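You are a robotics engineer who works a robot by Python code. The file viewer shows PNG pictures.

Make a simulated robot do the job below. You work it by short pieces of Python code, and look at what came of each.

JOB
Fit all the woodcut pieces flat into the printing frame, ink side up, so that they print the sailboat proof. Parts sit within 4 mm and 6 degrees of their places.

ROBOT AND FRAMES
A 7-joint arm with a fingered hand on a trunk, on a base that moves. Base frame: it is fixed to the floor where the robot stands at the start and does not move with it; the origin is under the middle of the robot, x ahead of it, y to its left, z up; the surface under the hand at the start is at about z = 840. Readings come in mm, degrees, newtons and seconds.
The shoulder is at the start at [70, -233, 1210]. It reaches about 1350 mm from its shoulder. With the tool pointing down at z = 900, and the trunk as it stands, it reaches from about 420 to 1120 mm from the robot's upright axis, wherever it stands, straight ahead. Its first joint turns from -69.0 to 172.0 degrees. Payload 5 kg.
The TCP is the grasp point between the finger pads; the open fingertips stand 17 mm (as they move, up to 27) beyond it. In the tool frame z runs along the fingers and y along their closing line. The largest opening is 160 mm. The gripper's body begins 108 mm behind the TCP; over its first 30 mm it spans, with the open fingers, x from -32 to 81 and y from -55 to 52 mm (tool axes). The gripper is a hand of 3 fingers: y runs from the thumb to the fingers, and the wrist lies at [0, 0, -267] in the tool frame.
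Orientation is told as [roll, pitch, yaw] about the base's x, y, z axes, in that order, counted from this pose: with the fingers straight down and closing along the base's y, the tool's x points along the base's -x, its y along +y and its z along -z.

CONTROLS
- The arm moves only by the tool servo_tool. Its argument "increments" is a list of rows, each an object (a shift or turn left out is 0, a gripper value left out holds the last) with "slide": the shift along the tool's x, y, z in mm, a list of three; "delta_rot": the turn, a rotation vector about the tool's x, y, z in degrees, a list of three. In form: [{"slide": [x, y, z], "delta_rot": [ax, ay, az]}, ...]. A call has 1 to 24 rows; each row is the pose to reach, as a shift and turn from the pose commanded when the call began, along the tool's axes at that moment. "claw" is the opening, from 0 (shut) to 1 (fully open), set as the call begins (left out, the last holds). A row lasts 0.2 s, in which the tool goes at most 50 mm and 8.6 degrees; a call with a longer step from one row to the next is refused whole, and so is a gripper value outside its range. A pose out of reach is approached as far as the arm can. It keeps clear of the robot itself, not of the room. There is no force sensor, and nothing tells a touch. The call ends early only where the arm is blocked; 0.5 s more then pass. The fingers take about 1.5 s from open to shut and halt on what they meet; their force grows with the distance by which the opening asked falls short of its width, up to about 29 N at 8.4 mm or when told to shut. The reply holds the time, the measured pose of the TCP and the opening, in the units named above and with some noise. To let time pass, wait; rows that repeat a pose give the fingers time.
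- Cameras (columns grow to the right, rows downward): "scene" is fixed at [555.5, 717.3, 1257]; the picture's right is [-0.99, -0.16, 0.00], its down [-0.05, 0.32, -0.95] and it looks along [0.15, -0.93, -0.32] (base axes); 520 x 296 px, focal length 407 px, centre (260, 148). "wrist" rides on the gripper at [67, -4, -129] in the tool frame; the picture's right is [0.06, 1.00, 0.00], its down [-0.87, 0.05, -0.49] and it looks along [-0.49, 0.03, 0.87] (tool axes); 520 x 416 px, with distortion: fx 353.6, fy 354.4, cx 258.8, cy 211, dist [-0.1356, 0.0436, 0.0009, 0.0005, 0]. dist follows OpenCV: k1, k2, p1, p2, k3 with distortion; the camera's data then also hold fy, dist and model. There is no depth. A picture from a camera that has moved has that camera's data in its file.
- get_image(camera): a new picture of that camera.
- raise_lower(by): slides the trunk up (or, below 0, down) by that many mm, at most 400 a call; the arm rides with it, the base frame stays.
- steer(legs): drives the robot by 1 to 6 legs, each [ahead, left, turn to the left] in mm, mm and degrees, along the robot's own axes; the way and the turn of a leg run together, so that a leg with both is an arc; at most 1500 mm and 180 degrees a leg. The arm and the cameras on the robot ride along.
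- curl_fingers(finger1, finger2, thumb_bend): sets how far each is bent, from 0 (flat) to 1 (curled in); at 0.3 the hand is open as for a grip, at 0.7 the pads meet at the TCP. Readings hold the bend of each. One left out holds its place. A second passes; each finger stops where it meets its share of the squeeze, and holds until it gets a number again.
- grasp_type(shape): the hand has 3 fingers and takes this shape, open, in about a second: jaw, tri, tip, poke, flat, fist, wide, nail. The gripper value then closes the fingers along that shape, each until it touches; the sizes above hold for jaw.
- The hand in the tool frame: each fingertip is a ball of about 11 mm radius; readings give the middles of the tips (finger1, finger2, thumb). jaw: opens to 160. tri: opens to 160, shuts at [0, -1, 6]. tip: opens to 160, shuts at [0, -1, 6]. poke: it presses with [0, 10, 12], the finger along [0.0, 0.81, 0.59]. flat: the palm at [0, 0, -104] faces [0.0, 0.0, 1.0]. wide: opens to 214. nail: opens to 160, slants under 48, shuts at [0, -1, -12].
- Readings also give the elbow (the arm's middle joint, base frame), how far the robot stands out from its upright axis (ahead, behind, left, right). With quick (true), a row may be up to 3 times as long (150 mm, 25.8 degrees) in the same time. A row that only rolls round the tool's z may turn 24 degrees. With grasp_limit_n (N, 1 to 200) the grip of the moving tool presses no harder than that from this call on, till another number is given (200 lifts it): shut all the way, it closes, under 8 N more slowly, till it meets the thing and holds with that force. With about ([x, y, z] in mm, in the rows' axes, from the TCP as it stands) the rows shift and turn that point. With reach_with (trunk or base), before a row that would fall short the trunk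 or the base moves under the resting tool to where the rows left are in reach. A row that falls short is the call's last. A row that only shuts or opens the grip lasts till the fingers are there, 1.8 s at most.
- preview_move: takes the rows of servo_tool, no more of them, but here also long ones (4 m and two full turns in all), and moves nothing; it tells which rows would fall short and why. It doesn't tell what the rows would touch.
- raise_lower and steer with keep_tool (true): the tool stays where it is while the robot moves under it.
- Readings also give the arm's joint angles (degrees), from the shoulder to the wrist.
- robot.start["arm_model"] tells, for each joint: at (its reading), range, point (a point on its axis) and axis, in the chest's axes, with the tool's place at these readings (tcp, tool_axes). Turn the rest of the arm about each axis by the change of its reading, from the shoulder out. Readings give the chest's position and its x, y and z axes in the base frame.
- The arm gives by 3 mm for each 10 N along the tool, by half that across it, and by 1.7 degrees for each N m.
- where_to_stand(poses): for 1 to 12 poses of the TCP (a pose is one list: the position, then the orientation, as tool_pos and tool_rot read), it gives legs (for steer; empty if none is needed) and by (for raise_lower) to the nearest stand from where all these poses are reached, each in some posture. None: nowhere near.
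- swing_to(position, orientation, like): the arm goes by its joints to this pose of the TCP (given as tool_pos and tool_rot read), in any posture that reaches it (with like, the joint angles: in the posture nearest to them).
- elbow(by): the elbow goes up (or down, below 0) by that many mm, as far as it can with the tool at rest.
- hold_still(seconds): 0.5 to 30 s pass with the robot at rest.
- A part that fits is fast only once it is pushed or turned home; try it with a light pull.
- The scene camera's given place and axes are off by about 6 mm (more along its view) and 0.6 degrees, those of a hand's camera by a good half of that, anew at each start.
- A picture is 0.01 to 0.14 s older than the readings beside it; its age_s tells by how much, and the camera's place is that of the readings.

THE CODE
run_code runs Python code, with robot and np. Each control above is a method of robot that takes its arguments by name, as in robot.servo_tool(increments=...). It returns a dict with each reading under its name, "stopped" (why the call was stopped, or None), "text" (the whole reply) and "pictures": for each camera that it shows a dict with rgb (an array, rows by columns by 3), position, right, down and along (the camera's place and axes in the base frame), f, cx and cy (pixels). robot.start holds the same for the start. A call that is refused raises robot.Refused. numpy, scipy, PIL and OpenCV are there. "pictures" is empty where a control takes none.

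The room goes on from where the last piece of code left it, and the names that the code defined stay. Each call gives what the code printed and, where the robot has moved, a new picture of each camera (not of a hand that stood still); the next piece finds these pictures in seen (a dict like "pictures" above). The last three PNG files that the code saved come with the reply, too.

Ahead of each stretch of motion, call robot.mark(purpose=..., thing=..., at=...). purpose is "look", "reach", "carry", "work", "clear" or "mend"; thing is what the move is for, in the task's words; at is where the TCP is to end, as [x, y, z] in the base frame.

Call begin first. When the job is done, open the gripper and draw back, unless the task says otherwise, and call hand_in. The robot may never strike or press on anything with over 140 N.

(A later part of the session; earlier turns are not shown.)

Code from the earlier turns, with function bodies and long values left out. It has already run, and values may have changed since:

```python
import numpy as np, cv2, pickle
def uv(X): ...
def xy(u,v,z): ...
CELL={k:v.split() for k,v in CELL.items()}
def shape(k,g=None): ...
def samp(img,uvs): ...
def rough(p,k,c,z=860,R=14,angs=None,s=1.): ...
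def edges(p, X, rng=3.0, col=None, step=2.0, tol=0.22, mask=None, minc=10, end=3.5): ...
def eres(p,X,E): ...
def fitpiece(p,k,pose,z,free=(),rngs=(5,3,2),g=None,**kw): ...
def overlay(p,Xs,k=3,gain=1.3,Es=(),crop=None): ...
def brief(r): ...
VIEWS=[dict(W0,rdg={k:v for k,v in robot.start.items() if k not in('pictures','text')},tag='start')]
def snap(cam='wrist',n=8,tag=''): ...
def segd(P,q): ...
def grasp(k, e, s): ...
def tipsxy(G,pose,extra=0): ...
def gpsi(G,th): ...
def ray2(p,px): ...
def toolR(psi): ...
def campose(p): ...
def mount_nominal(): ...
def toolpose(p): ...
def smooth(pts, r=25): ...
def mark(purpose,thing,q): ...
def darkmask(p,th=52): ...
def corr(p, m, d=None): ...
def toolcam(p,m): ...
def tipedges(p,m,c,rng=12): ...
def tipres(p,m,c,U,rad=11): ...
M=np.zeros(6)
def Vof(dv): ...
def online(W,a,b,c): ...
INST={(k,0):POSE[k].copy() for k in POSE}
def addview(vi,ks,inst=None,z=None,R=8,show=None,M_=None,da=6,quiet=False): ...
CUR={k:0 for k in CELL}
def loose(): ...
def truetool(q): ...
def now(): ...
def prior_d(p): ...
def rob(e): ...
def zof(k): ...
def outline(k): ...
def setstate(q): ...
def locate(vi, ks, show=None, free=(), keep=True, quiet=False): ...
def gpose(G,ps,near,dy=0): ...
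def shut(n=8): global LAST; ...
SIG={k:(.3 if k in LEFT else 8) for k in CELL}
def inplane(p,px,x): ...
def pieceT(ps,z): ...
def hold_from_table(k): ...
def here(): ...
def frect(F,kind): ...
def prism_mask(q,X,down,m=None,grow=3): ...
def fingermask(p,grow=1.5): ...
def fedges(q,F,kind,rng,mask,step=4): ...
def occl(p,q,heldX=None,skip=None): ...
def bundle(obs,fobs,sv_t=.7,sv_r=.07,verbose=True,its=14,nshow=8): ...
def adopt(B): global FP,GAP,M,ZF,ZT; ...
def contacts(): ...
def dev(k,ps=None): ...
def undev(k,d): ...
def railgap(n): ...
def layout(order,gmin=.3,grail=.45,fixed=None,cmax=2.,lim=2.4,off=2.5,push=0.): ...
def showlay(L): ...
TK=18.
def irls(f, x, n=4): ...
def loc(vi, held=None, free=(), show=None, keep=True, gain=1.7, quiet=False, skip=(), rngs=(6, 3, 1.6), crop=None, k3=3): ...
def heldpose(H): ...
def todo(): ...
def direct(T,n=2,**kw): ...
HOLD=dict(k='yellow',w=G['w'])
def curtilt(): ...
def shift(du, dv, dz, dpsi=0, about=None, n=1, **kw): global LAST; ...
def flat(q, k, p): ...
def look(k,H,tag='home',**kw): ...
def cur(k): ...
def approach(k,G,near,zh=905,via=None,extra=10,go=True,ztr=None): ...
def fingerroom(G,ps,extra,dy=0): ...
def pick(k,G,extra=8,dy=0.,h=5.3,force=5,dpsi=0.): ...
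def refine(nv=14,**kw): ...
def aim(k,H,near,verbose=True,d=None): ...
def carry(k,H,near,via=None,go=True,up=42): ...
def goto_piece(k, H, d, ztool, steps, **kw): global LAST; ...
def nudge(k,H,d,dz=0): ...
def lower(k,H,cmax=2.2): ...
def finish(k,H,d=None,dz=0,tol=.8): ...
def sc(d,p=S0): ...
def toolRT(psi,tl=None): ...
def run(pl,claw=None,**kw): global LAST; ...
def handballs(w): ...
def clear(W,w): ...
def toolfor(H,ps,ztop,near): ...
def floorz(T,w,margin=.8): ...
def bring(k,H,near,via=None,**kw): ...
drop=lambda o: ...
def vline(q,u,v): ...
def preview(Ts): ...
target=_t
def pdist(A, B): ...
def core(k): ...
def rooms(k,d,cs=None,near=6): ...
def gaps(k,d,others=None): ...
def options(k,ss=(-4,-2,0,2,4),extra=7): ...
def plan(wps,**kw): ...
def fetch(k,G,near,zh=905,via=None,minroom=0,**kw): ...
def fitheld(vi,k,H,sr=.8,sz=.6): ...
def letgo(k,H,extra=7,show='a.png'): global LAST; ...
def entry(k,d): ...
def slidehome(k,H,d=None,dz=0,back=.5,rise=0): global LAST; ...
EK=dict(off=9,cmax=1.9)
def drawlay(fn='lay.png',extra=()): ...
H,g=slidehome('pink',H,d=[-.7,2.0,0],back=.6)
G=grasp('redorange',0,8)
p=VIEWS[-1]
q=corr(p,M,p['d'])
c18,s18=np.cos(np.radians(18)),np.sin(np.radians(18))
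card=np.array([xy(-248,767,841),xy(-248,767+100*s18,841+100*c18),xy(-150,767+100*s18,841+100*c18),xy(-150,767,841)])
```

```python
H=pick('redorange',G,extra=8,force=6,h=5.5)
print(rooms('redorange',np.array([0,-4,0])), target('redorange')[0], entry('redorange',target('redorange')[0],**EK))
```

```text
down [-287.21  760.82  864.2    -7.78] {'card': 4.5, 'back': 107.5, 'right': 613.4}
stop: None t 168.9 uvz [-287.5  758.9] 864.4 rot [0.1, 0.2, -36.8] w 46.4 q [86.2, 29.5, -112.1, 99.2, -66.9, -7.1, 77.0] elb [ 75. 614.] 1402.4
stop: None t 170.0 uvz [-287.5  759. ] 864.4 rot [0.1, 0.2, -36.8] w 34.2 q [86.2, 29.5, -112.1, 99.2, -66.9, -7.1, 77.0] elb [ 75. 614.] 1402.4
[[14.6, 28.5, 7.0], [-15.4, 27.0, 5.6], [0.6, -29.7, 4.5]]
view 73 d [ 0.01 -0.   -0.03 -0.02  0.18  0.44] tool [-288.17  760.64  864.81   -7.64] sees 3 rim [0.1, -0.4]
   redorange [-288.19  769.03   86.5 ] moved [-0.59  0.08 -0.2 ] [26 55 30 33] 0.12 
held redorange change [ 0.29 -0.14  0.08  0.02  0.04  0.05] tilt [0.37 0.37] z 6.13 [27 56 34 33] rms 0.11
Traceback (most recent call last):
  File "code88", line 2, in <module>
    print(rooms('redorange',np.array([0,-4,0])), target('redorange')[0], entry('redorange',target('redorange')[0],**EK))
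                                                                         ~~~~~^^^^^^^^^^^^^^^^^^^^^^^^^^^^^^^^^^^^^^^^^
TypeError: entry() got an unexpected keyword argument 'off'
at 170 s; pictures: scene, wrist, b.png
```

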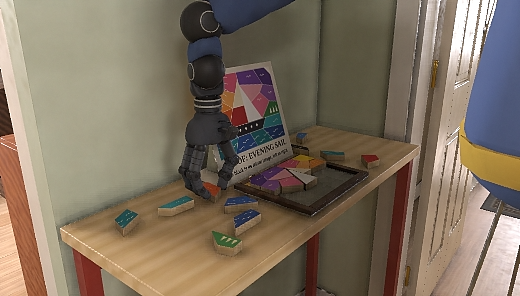

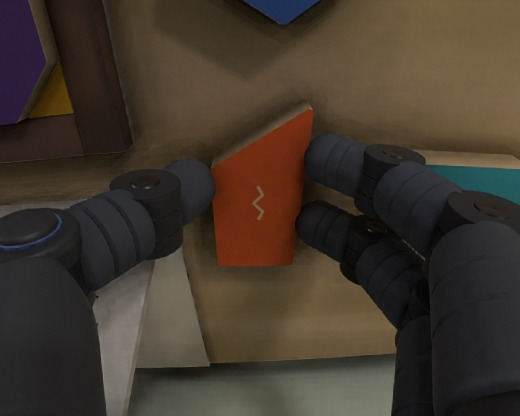

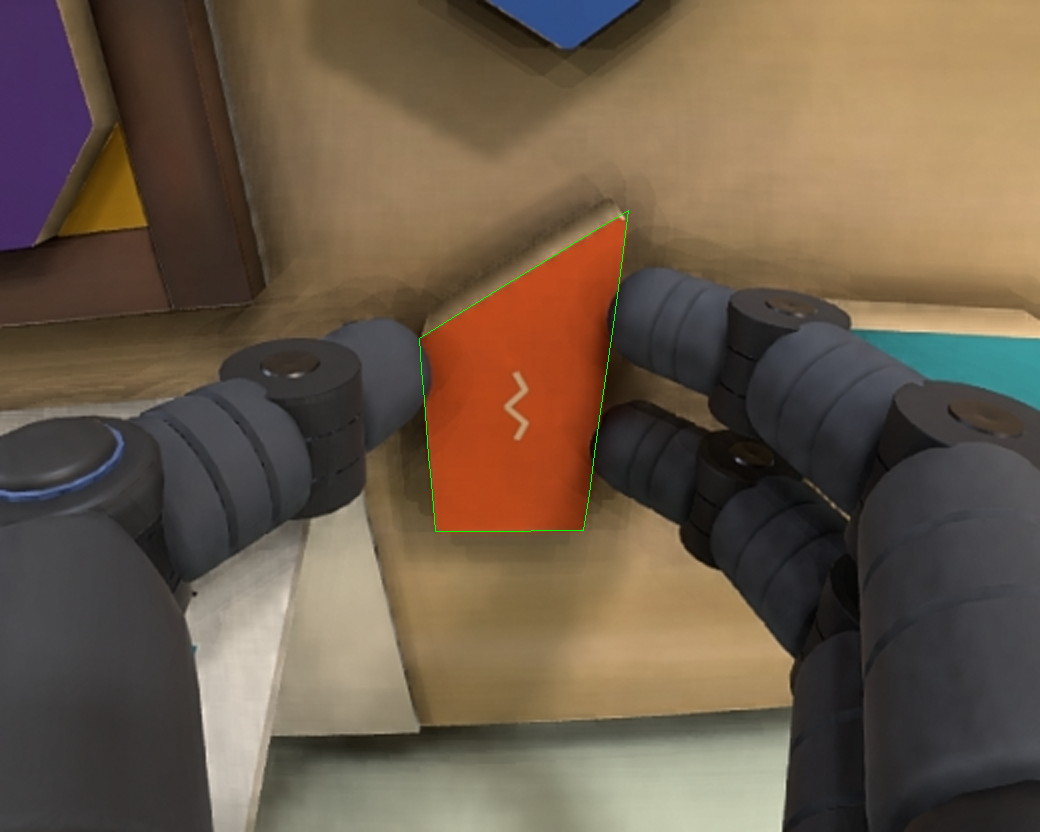

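```python
via=[(-282,712,908,-12)]
pl=carry('redorange',H,-94,via=via,go=False)
print(pl[3].round(0))
def piececlear(W,k,H):
    P=np.c_[shape(k),np.zeros(len(CELL[k]))];P=np.vstack([P,P-[0,0,TK]]);P=np.vstack([P]+[(P+np.roll(P,1,0))/2]);S=P@H[0].T+H[1];best=1e9;bw=1e9
    n=np.array([0,-np.cos(np.radians(18)),np.sin(np.radians(18))]);e=np.array([0,np.sin(np.radians(18)),np.cos(np.radians(18))])
    for a in np.atleast_2d(W):
        X=S@toolRT(a[3]).T+xy(*a[:3]);Y=np.c_[uv(X),X[:,2]];D=Y-[0,767,841]
        dc=np.sqrt((np.clip(Y[:,0],-248,58)-Y[:,0])**2+(np.clip(D@e,0,288)-D@e)**2+(np.clip(D@n,-4,0)-D@n)**2);best=min(best,dc.min());bw=min(bw,(909-Y[:,1]).min())
    return round(best,1),round(bw,1)
print(piececlear(pl[3],'redorange',H), rooms('redorange',HOLD['de']))
```

```text
aim redorange final [ 0.69  1.98 -0.  ] entry [-0.81 -5.72  0.  ] room 1.95 drop 13.2 z 884.0
carry [-18.92 616.44 894.8  -94.24] 15 rows {'card': 8.2, 'back': 107.9, 'right': 381.9} at place {'card': 93.2, 'back': 209.0, 'right': 380.4}
[[-288.  761.  872.   -8.]
 [-288.  761.  894.   -8.]
 [-284.  732.  908.  -10.]
 [-263.  705.  908.  -18.]
 [-237.  696.  908.  -26.]
 [-211.  686.  908.  -34.]
 [-185.  677.  908.  -42.]
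 [-159.  667.  908.  -50.]
 [-133.  658.  908.  -59.]
 [-107.  648.  909.  -67.]
 [ -81.  639.  909.  -75.]
 [ -55.  630.  909.  -83.]
 [ -33.  622.  909.  -90.]
 [ -20.  617.  902.  -94.]
 [ -19.  616.  895.  -94.]]
(np.float64(15.7), np.float64(106.7)) {'dkorange': 4.36, 'cream': 2.04, 'right': 1.95}
at 170 s; pictures: none, as the robot has not moved
```

```python
H=bring('redorange',H,-94,via=via)
```

```text
aim redorange final [ 0.69  1.98 -0.  ] entry [-0.81 -5.72  0.  ] room 1.95 drop 13.2 z 884.0
carry [-18.92 616.44 894.8  -94.24] 15 rows {'card': 8.2, 'back': 107.9, 'right': 381.9} at place {'card': 93.2, 'back': 209.0, 'right': 380.4}
stop: None t 173.6 uvz [-17.5 615.3] 894.7 rot [0.0, -0.1, -123.4] w 33.7 q [84.3, 62.7, -109.3, 118.6, -69.8, -14.0, 148.4] elb [310. 396.] 1410.2
held redorange change [ 0.6   0.1   0.37  0.26  0.1  -0.16] tilt [0.27 0.97] z 5.97 [43 53 32 33] rms 0.12
view 74 d [ 0.01 -0.   -0.01  0.38  0.55 -0.05] tool [-17.99 617.17 894.53 -94.07] sees 9 rim [0.3, -0.1, -0.0, -0.2]
piece [-0.18 -4.99 -0.2 ] above 23.89 {'dkorange': 3.68, 'cream': 1.11, 'right': 1.26} rpy [  -0.11   -0.02 -123.27]
aim redorange final [ 0.69  1.98 -0.  ] entry [-0.81 -5.77  0.  ] room 1.95 drop 13.3 z 884.0
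stop: None t 174.6 uvz [-19.1 615.3] 884.6 rot [0.0, -0.1, -123.3] w 33.7 q [84.2, 62.3, -110.6, 118.1, -68.4, -14.6, 148.1] elb [309. 398.] 1408.8
held redorange change [-0.36  0.05 -0.36 -0.27 -0.13  0.19] tilt [0.22 0.61] z 6.16 [44 52 31 33] rms 0.13
view 75 d [ 0.07  0.01  0.01 -0.55 -0.19 -0.09] tool [-18.79 616.2  884.24 -94.01] sees 9 rim [0.1, -0.1, -0.0, -0.1]
   white [-105.71  628.49    1.15] moved [0.06 0.   0.13] [ 0  0 41] 0.62 WEAK
piece [-0.7  -6.03  0.22] above 13.42 {'dkorange': 4.55, 'cream': 2.42, 'right': 1.76} rpy [  -0.08   -0.1  -123.21]
   z over plan 0.27
at 175 s; pictures: scene, wrist, a.png
```

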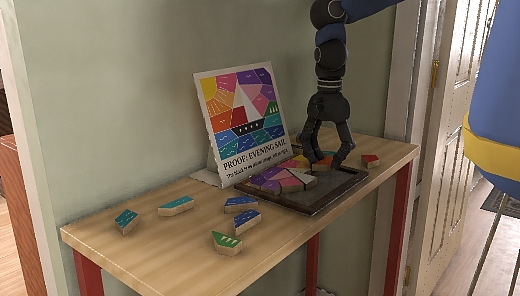

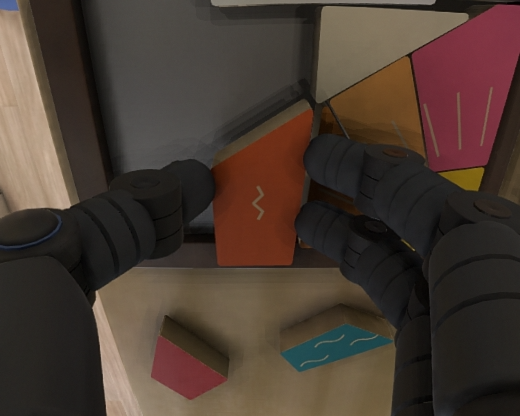

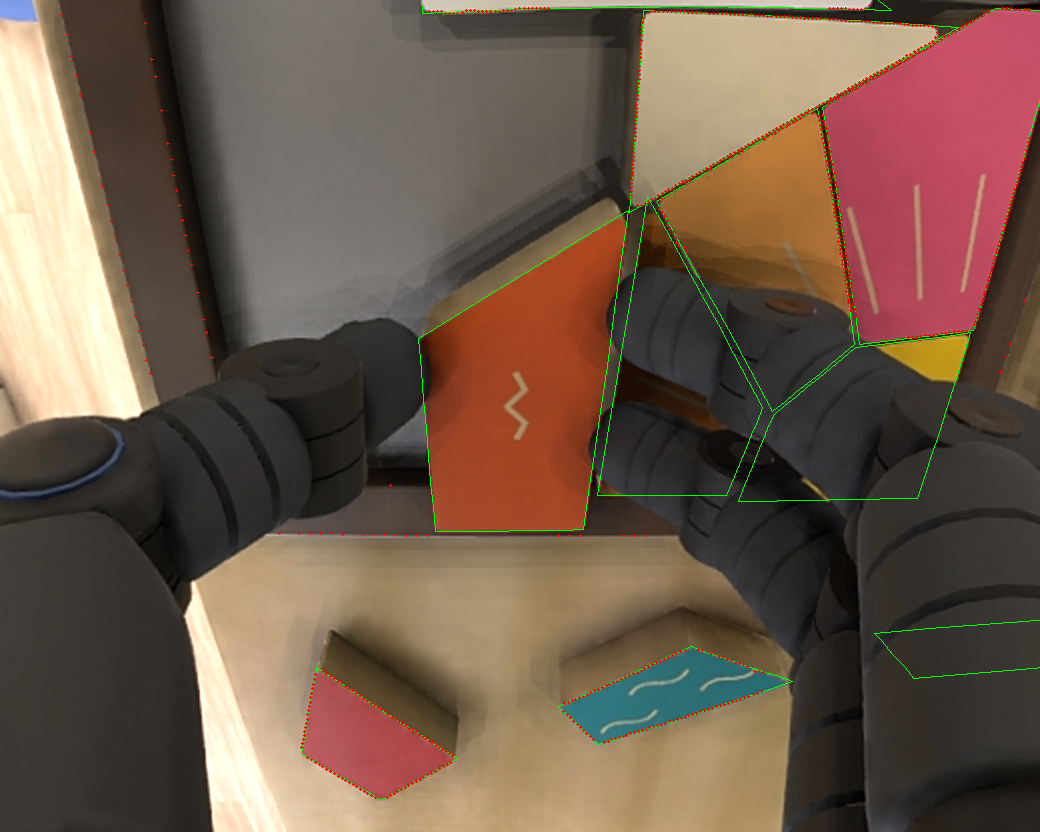

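```python
for j,d in (('dkorange',[0,.8,-.2]),('cream',[2.8,-2.2,0])):
    INST[(j,CUR[j]+1)]=undev(j,np.array(d,float));CUR[j]+=1
SIG['cream']=.9;SIG['white']=.9
H,g=slidehome('redorange',H,d=[.3,2.0,0],back=.6)
```

```text
stop: None t 176.5 uvz [-18.8 622.9] 884.4 rot [0.0, -0.1, -123.3] w 33.7 q [84.2, 61.9, -110.3, 117.2, -68.5, -14.1, 147.7] elb [306. 406.] 1413.4
held redorange change [-0.12 -0.03  0.1   0.05  0.02  0.04] tilt [0.25 0.49] z 6.2 [44 52 32 33] rms 0.09
view 76 d [-0.    0.08  0.02 -0.21 -0.39 -0.35] tool [-18.36 623.84 884.41 -94.01] sees 10 rim [-0.0, -0.1, -0.1, -0.2]
   cream [-75.92 661.89  -0.33] moved [ 0.29 -0.96 -0.17] [33 45 81] 0.11 
   white [-105.66  628.49    1.49] moved [0.12 0.   0.47] [ 0  0 23] 0.32 WEAK
piece [-0.33  1.66  0.11] above 13.55 {'ltorange': 0.66, 'dkorange': -0.31, 'cream': 0.29, 'right': 1.43} rpy [  -0.08   -0.05 -123.21]
{'yellow': [1.0, 0.7, 0.3], 'pinkray': [0.8, 1.0, 0.1], 'dkpurple': [-0.5, 0.6, 0.2], 'purple': [-0.2, 1.0, 0.2], 'ltorange': [0.7, 0.9, 0.3], 'dkorange': [0.0, 0.8, -0.2], 'cream': [3.1, -3.2, -0.2], 'ltpink': [1.2, 1.8, 0.3], 'white': [4.2, -3.7, 1.7], 'ltpurple': [0.6, 1.6, 0.1], 'pink': [-0.0, -0.9, 4.9]}
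at 176 s; pictures: scene, wrist, a.png
```

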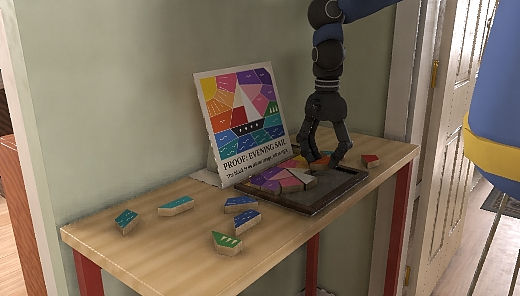

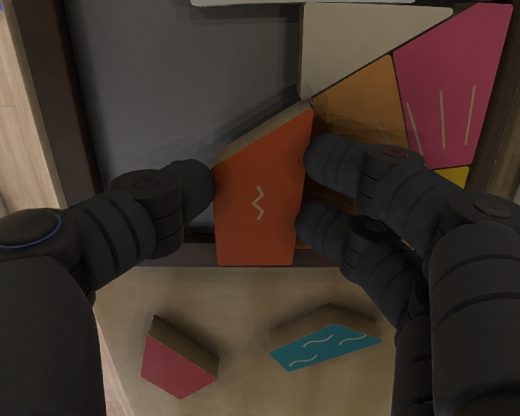

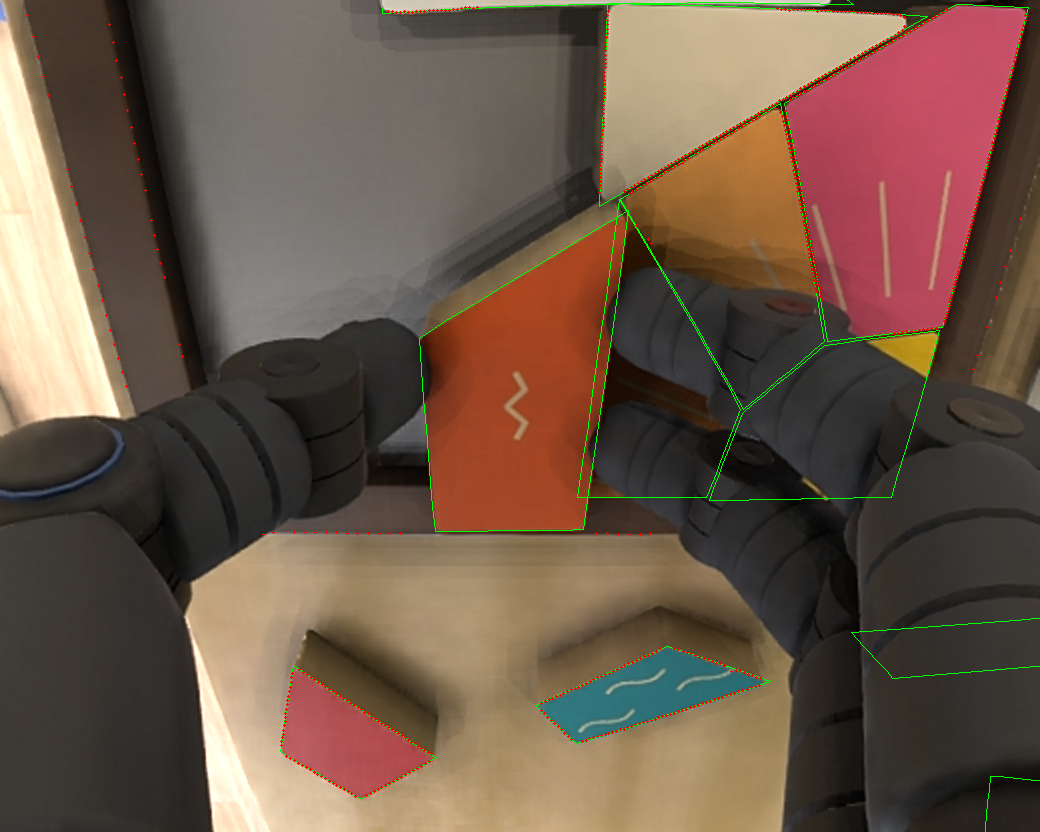

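```python
letgo('redorange',H)
options('red')
```

```text
view 77 d [-0.    0.03  0.04 -0.35 -0.24 -0.22] tool [-18.49 623.81 884.72 -93.99] sees 11 rim [0.1, -0.1, -0.0, -0.1]
   dkorange [ -5.04 656.61  -0.04] moved [-0.13  0.75  0.33] [ 0 10 62 11] 0.17 
   redorange [-10.89 624.18   0.1 ] moved [-0.92 -0.1   0.16] [71 52 42 31] 0.18 
SET redorange dev [-1.26  1.55  0.27] let go at [-0.33  1.66  0.11] kick in tool axes [ 0.91 -0.17] centre in tool [-8.28  1.14  6.2 ] level {'tilt': [0.2, -0.4], 'dz': -0.4, 'sd': [0.7, 0.4, 0.4], 'rms': 0.16} {'ltorange': 0.94, 'dkorange': 0.67, 'cream': -0.4, 'right': 2.3}
{'yellow': [1.0, 0.7, 0.3], 'pinkray': [0.9, 1.0, 0.1], 'dkpurple': [-0.5, 0.6, 0.2], 'purple': [-0.2, 1.0, 0.2], 'ltorange': [0.6, 1.0, 0.3], 'dkorange': [-0.1, 1.5, 0.1], 'cream': [3.0, -3.2, -0.5], 'ltpink': [1.2, 1.8, 0.3], 'white': [4.1, -3.7, 1.6], 'ltpurple': [0.6, 1.6, 0.1], 'pink': [-0.0, -0.9, 4.9], 'redorange': [-1.3, 1.6, 0.3]}
red [133.95 561.84 221.63]
  e1 s-4 w51.9 al-32 m3 vd20 pick 222 place 0 [] {}
  e1 s-2 w53.1 al-32 m5 vd18 pick 222 place 0 [] {}
  e1 s0 w54.4 al-32 m4 vd15 pick 222 place 0 [] {}
  e2 s-4 w41.3 al0 m7 vd16 pick -48 place 90 [] {}
  e2 s-2 w41.3 al0 m9 vd14 pick -48 place 90 [] {}
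  e2 s0 w41.3 al0 m11 vd12 pick -48 place 90 [] {}
  e2 s2 w41.3 al0 m13 vd10 pick -48 place 90 [] {}
  e2 s4 w41.3 al-0 m15 vd8 pick -48 place 90 [] {}
at 177 s; pictures: scene, wrist, a.png
```

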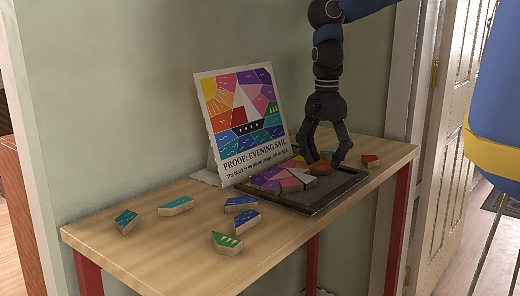

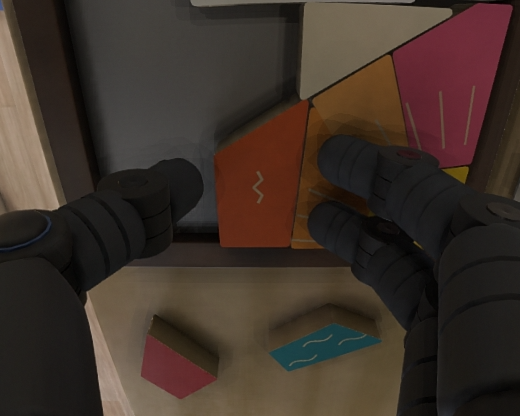

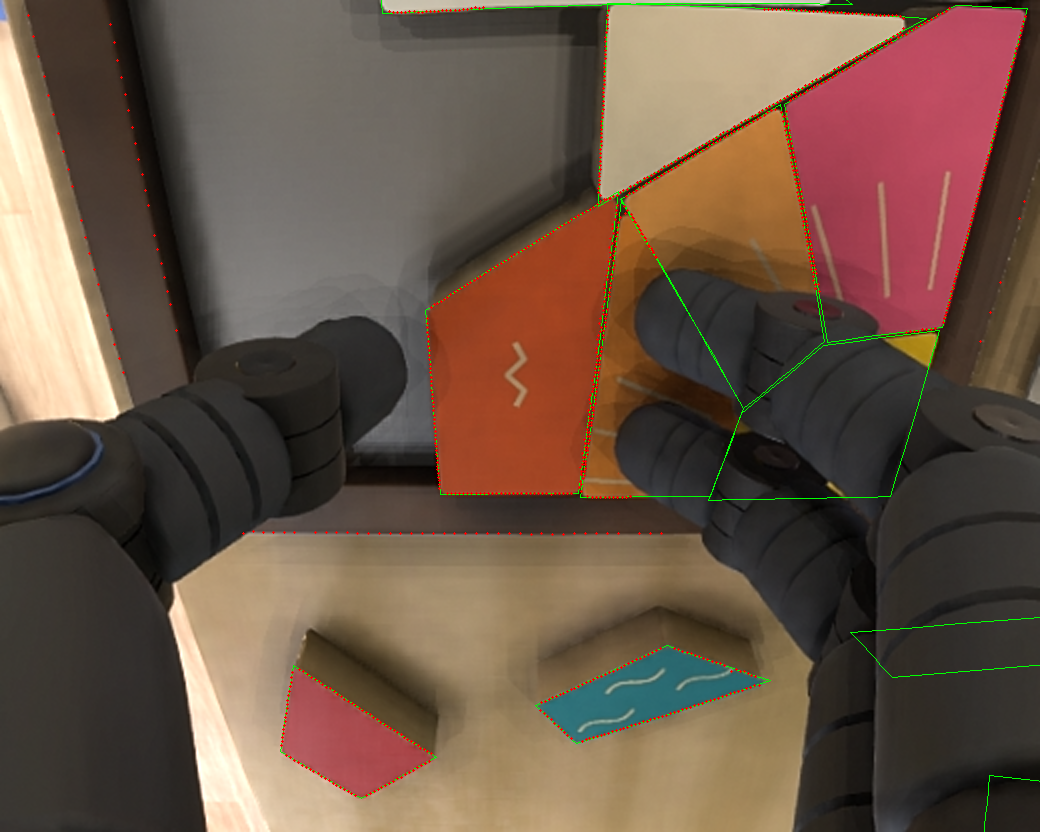

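```python
G=grasp('red',2,1)
H=fetch('red',G,-48,force=6,h=5.6)
```

```text
to red [134.37 559.87 905.   -48.37] 9 rows {'card': 95.6, 'back': 208.3, 'right': 212.9}
stop: None t 179.5 uvz [133.8 557.3] 904.8 rot [0.1, 0.2, -77.7] w 49.8 q [86.6, 79.5, -111.5, 117.7, -67.9, -12.0, 85.1] elb [373. 247.] 1432.5
view 78 d [-0.02 -0.    0.02 -0.09 -0.16  0.25] tool [134.44 558.45 904.99 -48.49] sees 4 rim [-0.2, 0.2]
   red [134.29 561.62 221.67] moved [ 0.34 -0.22  0.05] [30 33 55 45] 0.14 
room [(40.9, 'teal'), (20.7, 'teal'), (94.5, 'teal')] [134.29 561.62 221.67]
down [134.44 559.95 864.3  -48.33] {'card': 160.0, 'back': 278.2, 'right': 213.0}
stop: None t 181.0 uvz [133.9 559.3] 863.5 rot [-0.2, -0.2, -77.9] w 48.0 q [82.7, 77.6, -112.4, 115.1, -63.6, -14.2, 83.8] elb [371. 264.] 1420.5
stop: None t 182.1 uvz [133.4 559.1] 863.8 rot [-0.2, -0.2, -77.9] w 37.4 q [82.7, 77.6, -112.4, 115.2, -63.6, -14.2, 83.9] elb [371. 264.] 1420.5
[[15.1, 29.3, 5.6], [-14.6, 29.3, 5.3], [0.0, -29.7, 5.2]]
view 79 d [-0.01 -0.01  0.01 -0.14 -0.23 -0.71] tool [134.03 560.59 863.25 -48.66] sees 2 rim [-0.2, 0.4]
   red [133.26 561.99 221.47] moved [-1.04  0.37 -0.2 ] [15 42 21 58] 0.11 
held red change [ 0.27  0.1   0.01  0.04 -0.   -0.08] tilt [-0.32  0.15] z 4.47 [20 42 33 58] rms 0.1
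at 182 s; pictures: scene, wrist, a.png, b.png
```

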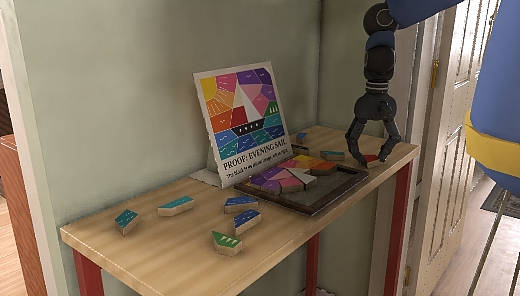

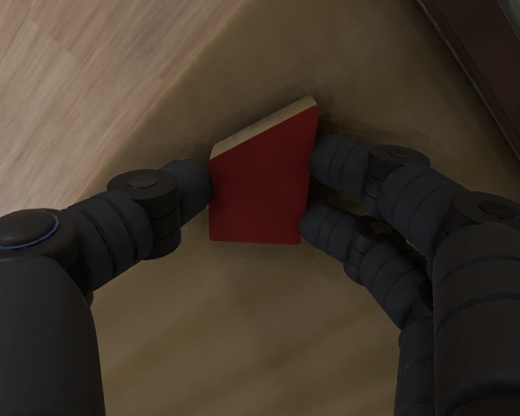

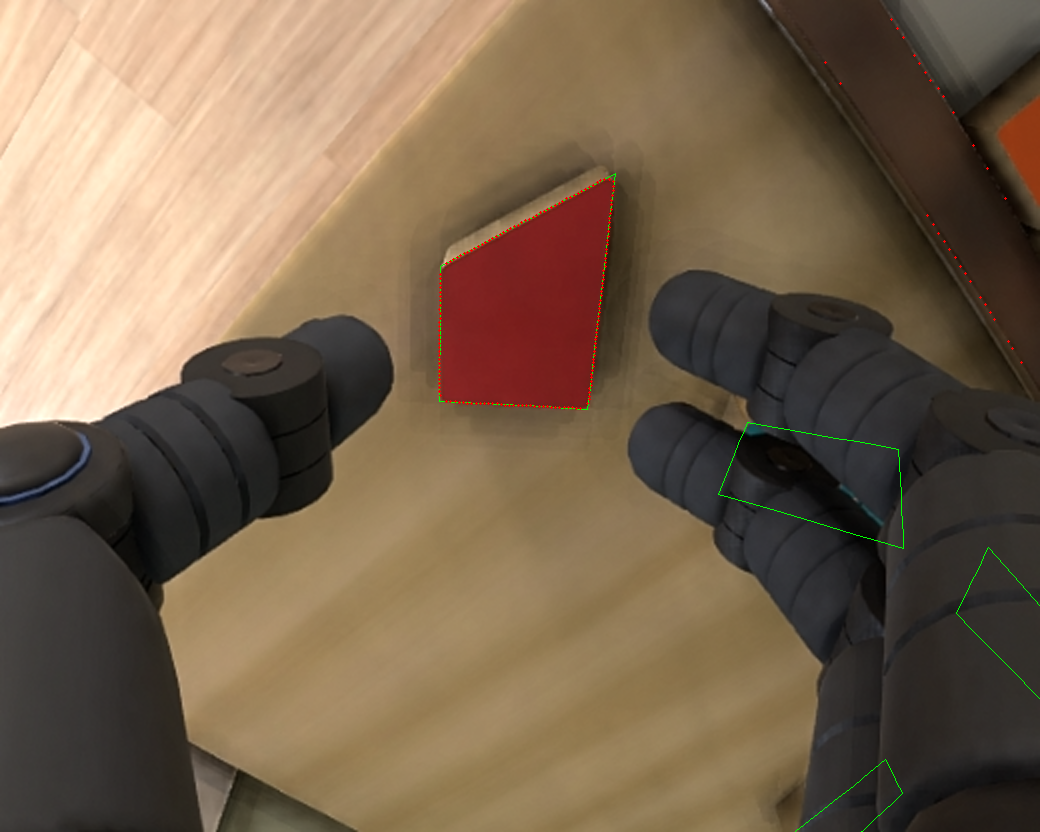

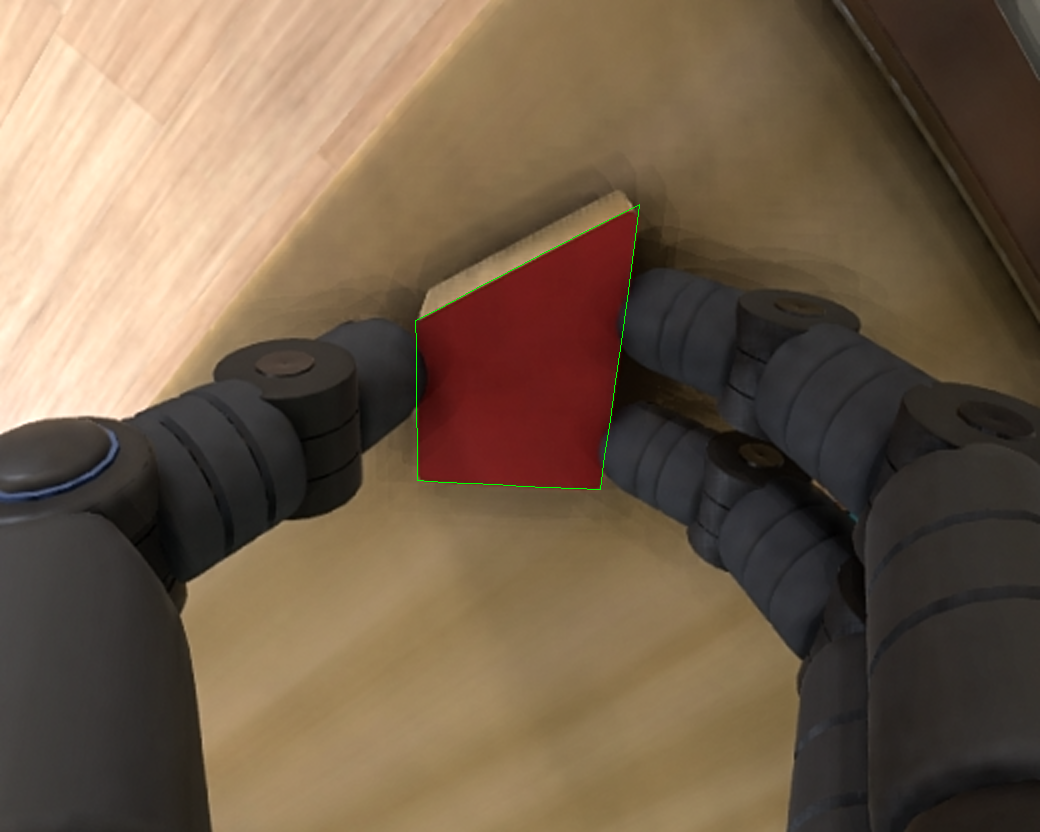

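```python
EK.update(off=16.5,cmax=1.7)
H=bring('red',H,90)
```

```text
aim red final [ 0.13  1.33 -0.  ] entry [  5.98 -12.42   0.  ] room 1.74 drop 13.8 z 883.0
carry [-59.4  610.36 893.14  89.72] 21 rows {'card': 107.4, 'back': 221.2, 'right': 214.7} at place {'card': 89.9, 'back': 206.2, 'right': 378.2}
stop: None t 186.8 uvz [-58.  606.7] 894.4 rot [0.0, 0.0, 60.4] w 37.2 q [89.6, 58.3, -116.6, 121.1, -66.7, -14.1, -29.1] elb [283. 435.] 1429.9
held red change [ 0.03  0.04 -0.14 -0.09 -0.07  0.16] tilt [-0.36  0.18] z 4.63 [22 42 33 58] rms 0.12
view 80 d [-0.04  0.01 -0.03  0.83 -0.06  0.18] tool [-58.   609.03 893.88  89.62] sees 13 rim [0.2, -0.6, -0.1, -0.4, 0.1]
   redorange [ -9.02 624.2    0.21] moved [1.87 0.02 0.1 ] [64 39 47  0] 0.33 
piece [  7.32 -13.65   0.04] above 24.58 {'white': 3.43, 'redorange': 2.83} rpy [-0.02  0.06 60.42]
aim red final [ 0.13  1.33 -0.  ] entry [ 5.63 -8.92  0.  ] room 1.73 drop 13.7 z 883.0
stop: None t 187.8 uvz [-61.1 614.1] 883.8 rot [-0.2, -0.1, 60.2] w 37.2 q [88.5, 57.5, -116.5, 119.8, -65.9, -14.4, -29.6] elb [281. 440.] 1423.3
held red change [ 0.11 -0.04  0.05 -0.01  0.   -0.01] tilt [-0.31  0.29] z 4.62 [22 42 34 58] rms 0.14
view 81 d [-0.06  0.1   0.08  0.05  0.29  0.1 ] tool [-60.73 614.82 883.16  89.56] sees 12 rim [0.1, -0.6, -0.1, -0.4, 0.1]
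piece [ 4.54 -7.85 -0.08] above 13.87 {'cream': 5.08, 'white': 0.69, 'redorange': 1.89} rpy [-0.08  0.   60.36]
   z over plan 0.19
at 188 s; pictures: scene, wrist, a.png
```

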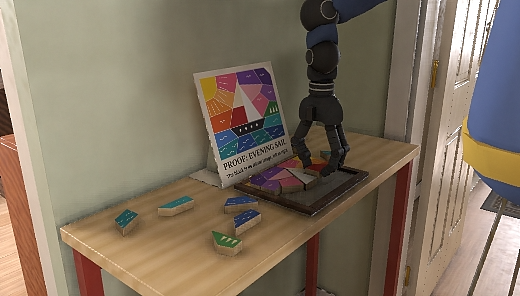

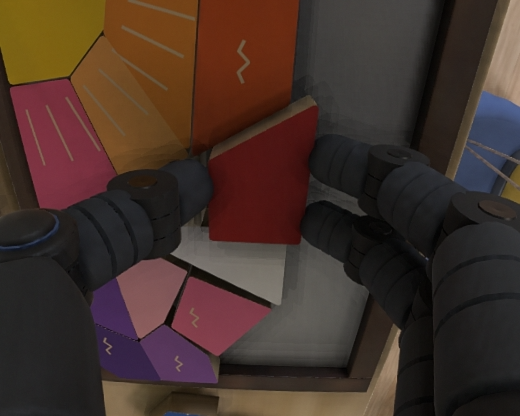

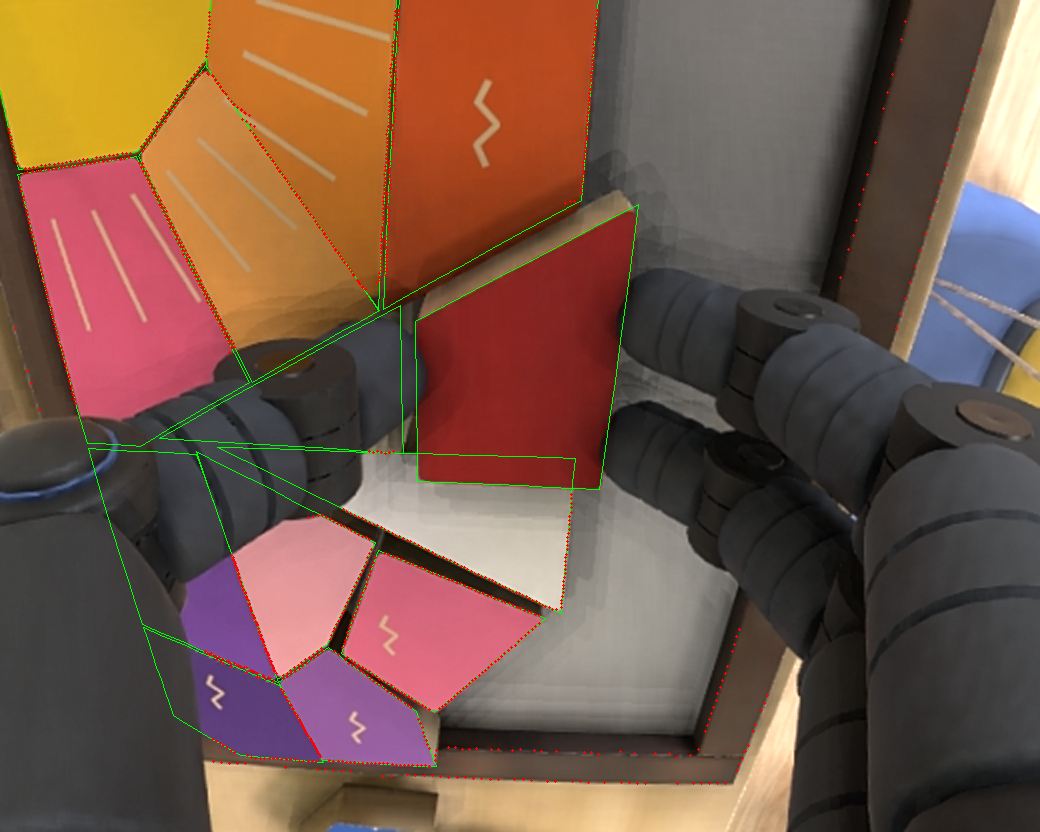

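```python
for j,d in (('white',[.5,-2.5,0]),('cream',[.3,1.6,0])):
    INST[(j,CUR[j]+1)]=undev(j,np.array(d,float));CUR[j]+=1
SIG['pink']=.9
H,g=slidehome('red',H,d=[-.3,2.5,0],back=.7)
```

```text
stop: None t 189.7 uvz [-64.9 621.6] 882.7 rot [-0.1, 0.0, 60.7] w 37.2 q [88.4, 56.7, -116.1, 118.8, -65.9, -13.9, -30.2] elb [278. 446.] 1422.3
held red change [-0.01  0.09  0.01  0.03 -0.02 -0.08] tilt [-0.4   0.28] z 4.54 [21 42 34 58] rms 0.14
view 82 d [ 0.   -0.01  0.07  0.72 -0.36  0.58] tool [-65.05 623.88 883.24  90.02] sees 12 rim [-0.1, -0.6, 0.1, -0.2, 0.0]
   white [-109.62  629.61    0.4 ] moved [-0.31 -0.06  0.57] [65 28  6] 0.13 
   redorange [-10.01 624.41   0.23] moved [-0.96  0.28 -0.2 ] [55  0 44  0] 0.21 WEAK
piece [0.24 1.21 0.38] above 14.02 {'ltorange': 1.49, 'dkorange': 2.86, 'cream': 0.98, 'white': 0.58, 'redorange': 0.25} rpy [-0.05 -0.03 60.82]
{'yellow': [1.1, 0.8, 0.2], 'pinkray': [0.8, 1.1, 0.1], 'dkpurple': [-0.6, 0.8, 0.2], 'purple': [-0.2, 1.0, 0.3], 'ltorange': [0.6, 1.2, 0.3], 'dkorange': [-0.1, 1.6, 0.1], 'cream': [0.3, 1.6, 0.0], 'ltpink': [1.1, 1.8, 0.2], 'white': [0.2, -2.6, 0.6], 'ltpurple': [0.6, 1.7, 0.1], 'pink': [-0.0, -0.9, 4.7], 'redorange': [-0.4, 1.8, 0.4]}
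at 190 s; pictures: scene, wrist, a.png
```

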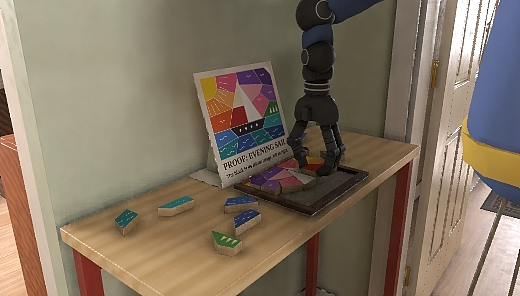

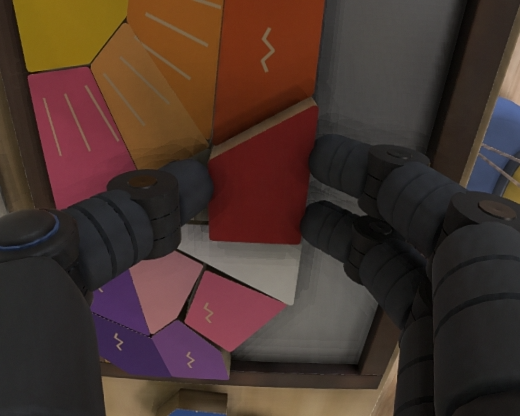

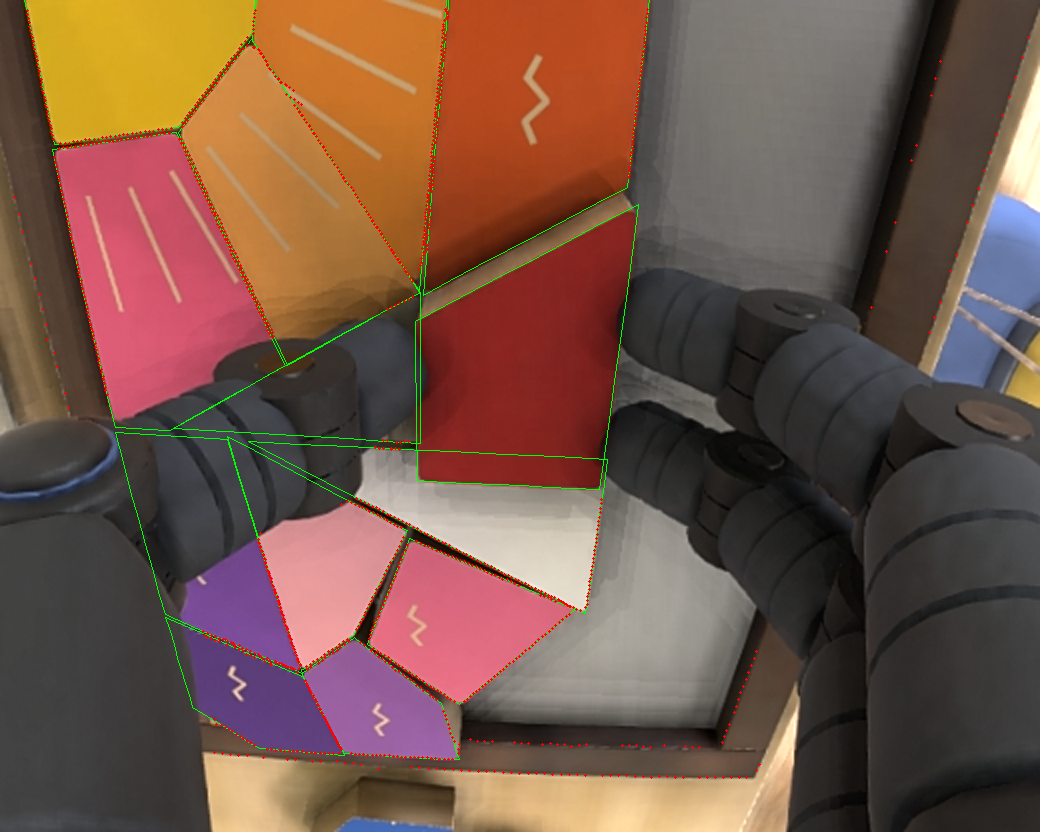

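```python
letgo('red',H)
options('green',ss=(-6,-3,0,3,6))
```

```text
view 83 d [-0.03 -0.04 -0.03  0.56 -0.23  0.63] tool [-65.07 623.92 883.26  90.07] sees 13 rim [0.0, -0.6, -0.0, -0.1, 0.1]
   cream [-77.43 666.06  -0.09] moved [ 1.27 -0.59  0.08] [14 34 10] 0.09 
   redorange [-10.38 624.76  -0.01] moved [-0.37  0.35 -0.25] [71 53 45  0] 0.68 
   red [-65.2  622.85  -0.  ] moved [ 0.14  0.39 -0.22] [34 38 63 53] 0.39 
SET red dev [0.37 1.6  0.16] let go at [0.24 1.21 0.38] kick in tool axes [ 0.14 -0.39] centre in tool [-0.36  1.49  4.54] level {'tilt': [0.0, -1.5], 'dz': 0.3, 'sd': [0.7, 0.5, 0.4], 'rms': 0.3} {'ltorange': 1.1, 'dkorange': 2.61, 'cream': 0.08, 'white': 0.57, 'redorange': -0.09}
{'yellow': [1.1, 0.8, 0.2], 'pinkray': [0.7, 1.1, 0.2], 'dkpurple': [-0.7, 0.8, 0.2], 'purple': [-0.2, 1.0, 0.4], 'ltorange': [0.6, 1.3, 0.3], 'dkorange': [-0.0, 1.7, 0.1], 'cream': [1.6, 1.0, 0.1], 'ltpink': [1.1, 1.7, 0.3], 'white': [0.3, -2.6, 0.6], 'ltpurple': [0.6, 1.6, 0.1], 'pink': [-0.0, -0.9, 4.7], 'redorange': [-0.7, 2.1, 0.2], 'red': [0.4, 1.6, 0.2]}
green [-427.73  585.97   97.59]
  e2 s-6 w33.9 al-11 m6 vd6 pick 188 place 90 [(-0.7, 'navy')] {}
  e2 s-3 w34.5 al-11 m9 vd3 pick 188 place 90 [(0.2, 'navy')] {}
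  e2 s0 w35.2 al-11 m12 vd0 pick 188 place 90 [(1.8, 'navy')] {}
  e2 s3 w35.3 al5 m15 vd0 pick 188 place 90 [(3.8, 'navy')] {}
  e2 s6 w34.6 al21 m18 vd0 pick 188 place 90 [] {}
at 191 s; pictures: scene, wrist, a.png
```

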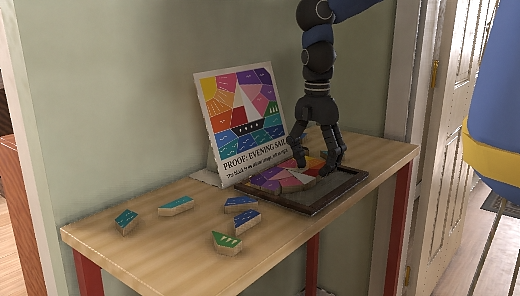

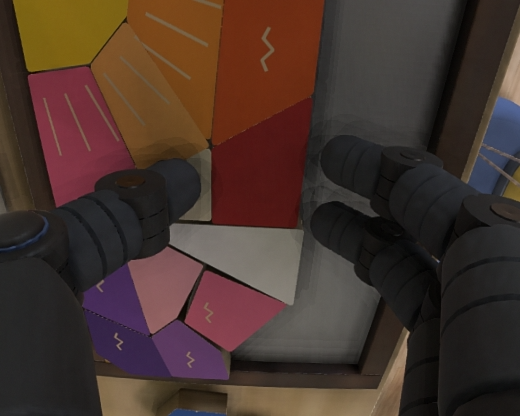

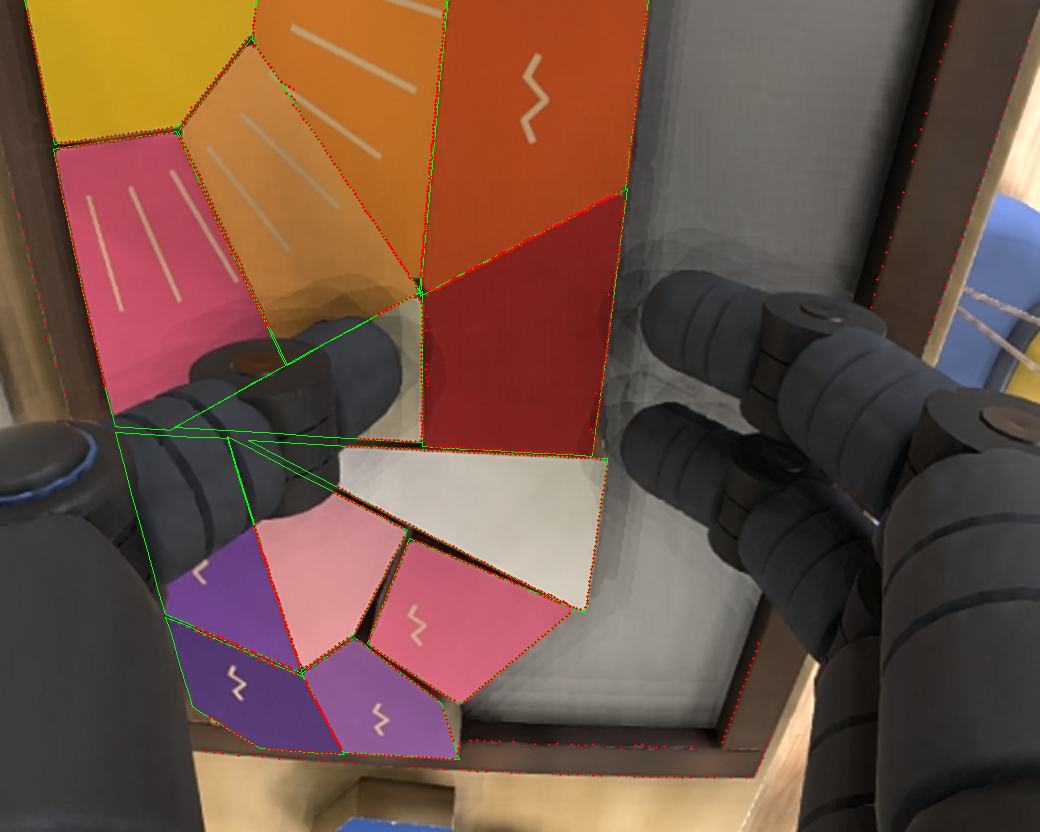

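```python
EK.update(off=9,cmax=1.9)
G=grasp('green',2,1.5);print(G['al'],G['w'])
H=fetch('green',G,188,force=6,h=5.6,extra=7)
```

```text
-2.9854372409248837 35.337612543853055
to green [-431.31  587.    905.    187.59] 15 rows {'card': 93.4, 'back': 206.5, 'right': 378.1}
stop: None t 194.1 uvz [-430.6  586.4] 903.5 rot [0.2, -0.2, 158.1] w 47.7 q [89.7, 16.3, -114.6, 117.2, -68.4, -11.3, -88.0] elb [-48. 657.] 1430.1
view 84 d [-0.    0.02 -0.01  0.08  0.66  1.26] tool [-431.07  587.42  904.64  187.26] sees 2 rim []
   green [-427.83  586.02   97.66] moved [-0.1   0.05  0.07] [22 22 60 49] 0.14 
room [(2.7, 'navy'), (10.7, 'navy'), (65.7, 'navy')] [-427.83  586.02   97.66]
down [-431.02  587.1   864.3   187.66] {'card': 199.7, 'back': 233.2, 'right': 760.1}
stop: None t 195.5 uvz [-432.4  586. ] 864.1 rot [-0.2, 0.1, 158.6] w 42.0 q [86.6, 16.2, -116.1, 114.8, -66.3, -14.4, -90.9] elb [-51. 653.] 1401.3
stop: None t 196.8 uvz [-432.3  586. ] 864.2 rot [-0.2, 0.1, 158.6] w 32.3 q [86.6, 16.2, -116.1, 114.8, -66.3, -14.4, -90.9] elb [-51. 653.] 1401.3
[[15.3, 27.2, 5.9], [-15.6, 27.7, 6.1], [0.8, -25.6, 3.8]]
view 85 d [ 0.    0.    0.    0.34  0.26 -0.04] tool [-431.82  587.75  864.23  187.81] sees 2 rim []
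   green [-427.34  586.02   98.54] moved [0.48 0.   0.88] [20 28 28 54] 0.16 
held green change [ 0.4   0.06 -0.    0.03  0.01 -0.05] tilt [0.04 0.23] z 5.47 [22 28 41 53] rms 0.13
at 197 s; pictures: scene, wrist, a.png, b.png
```

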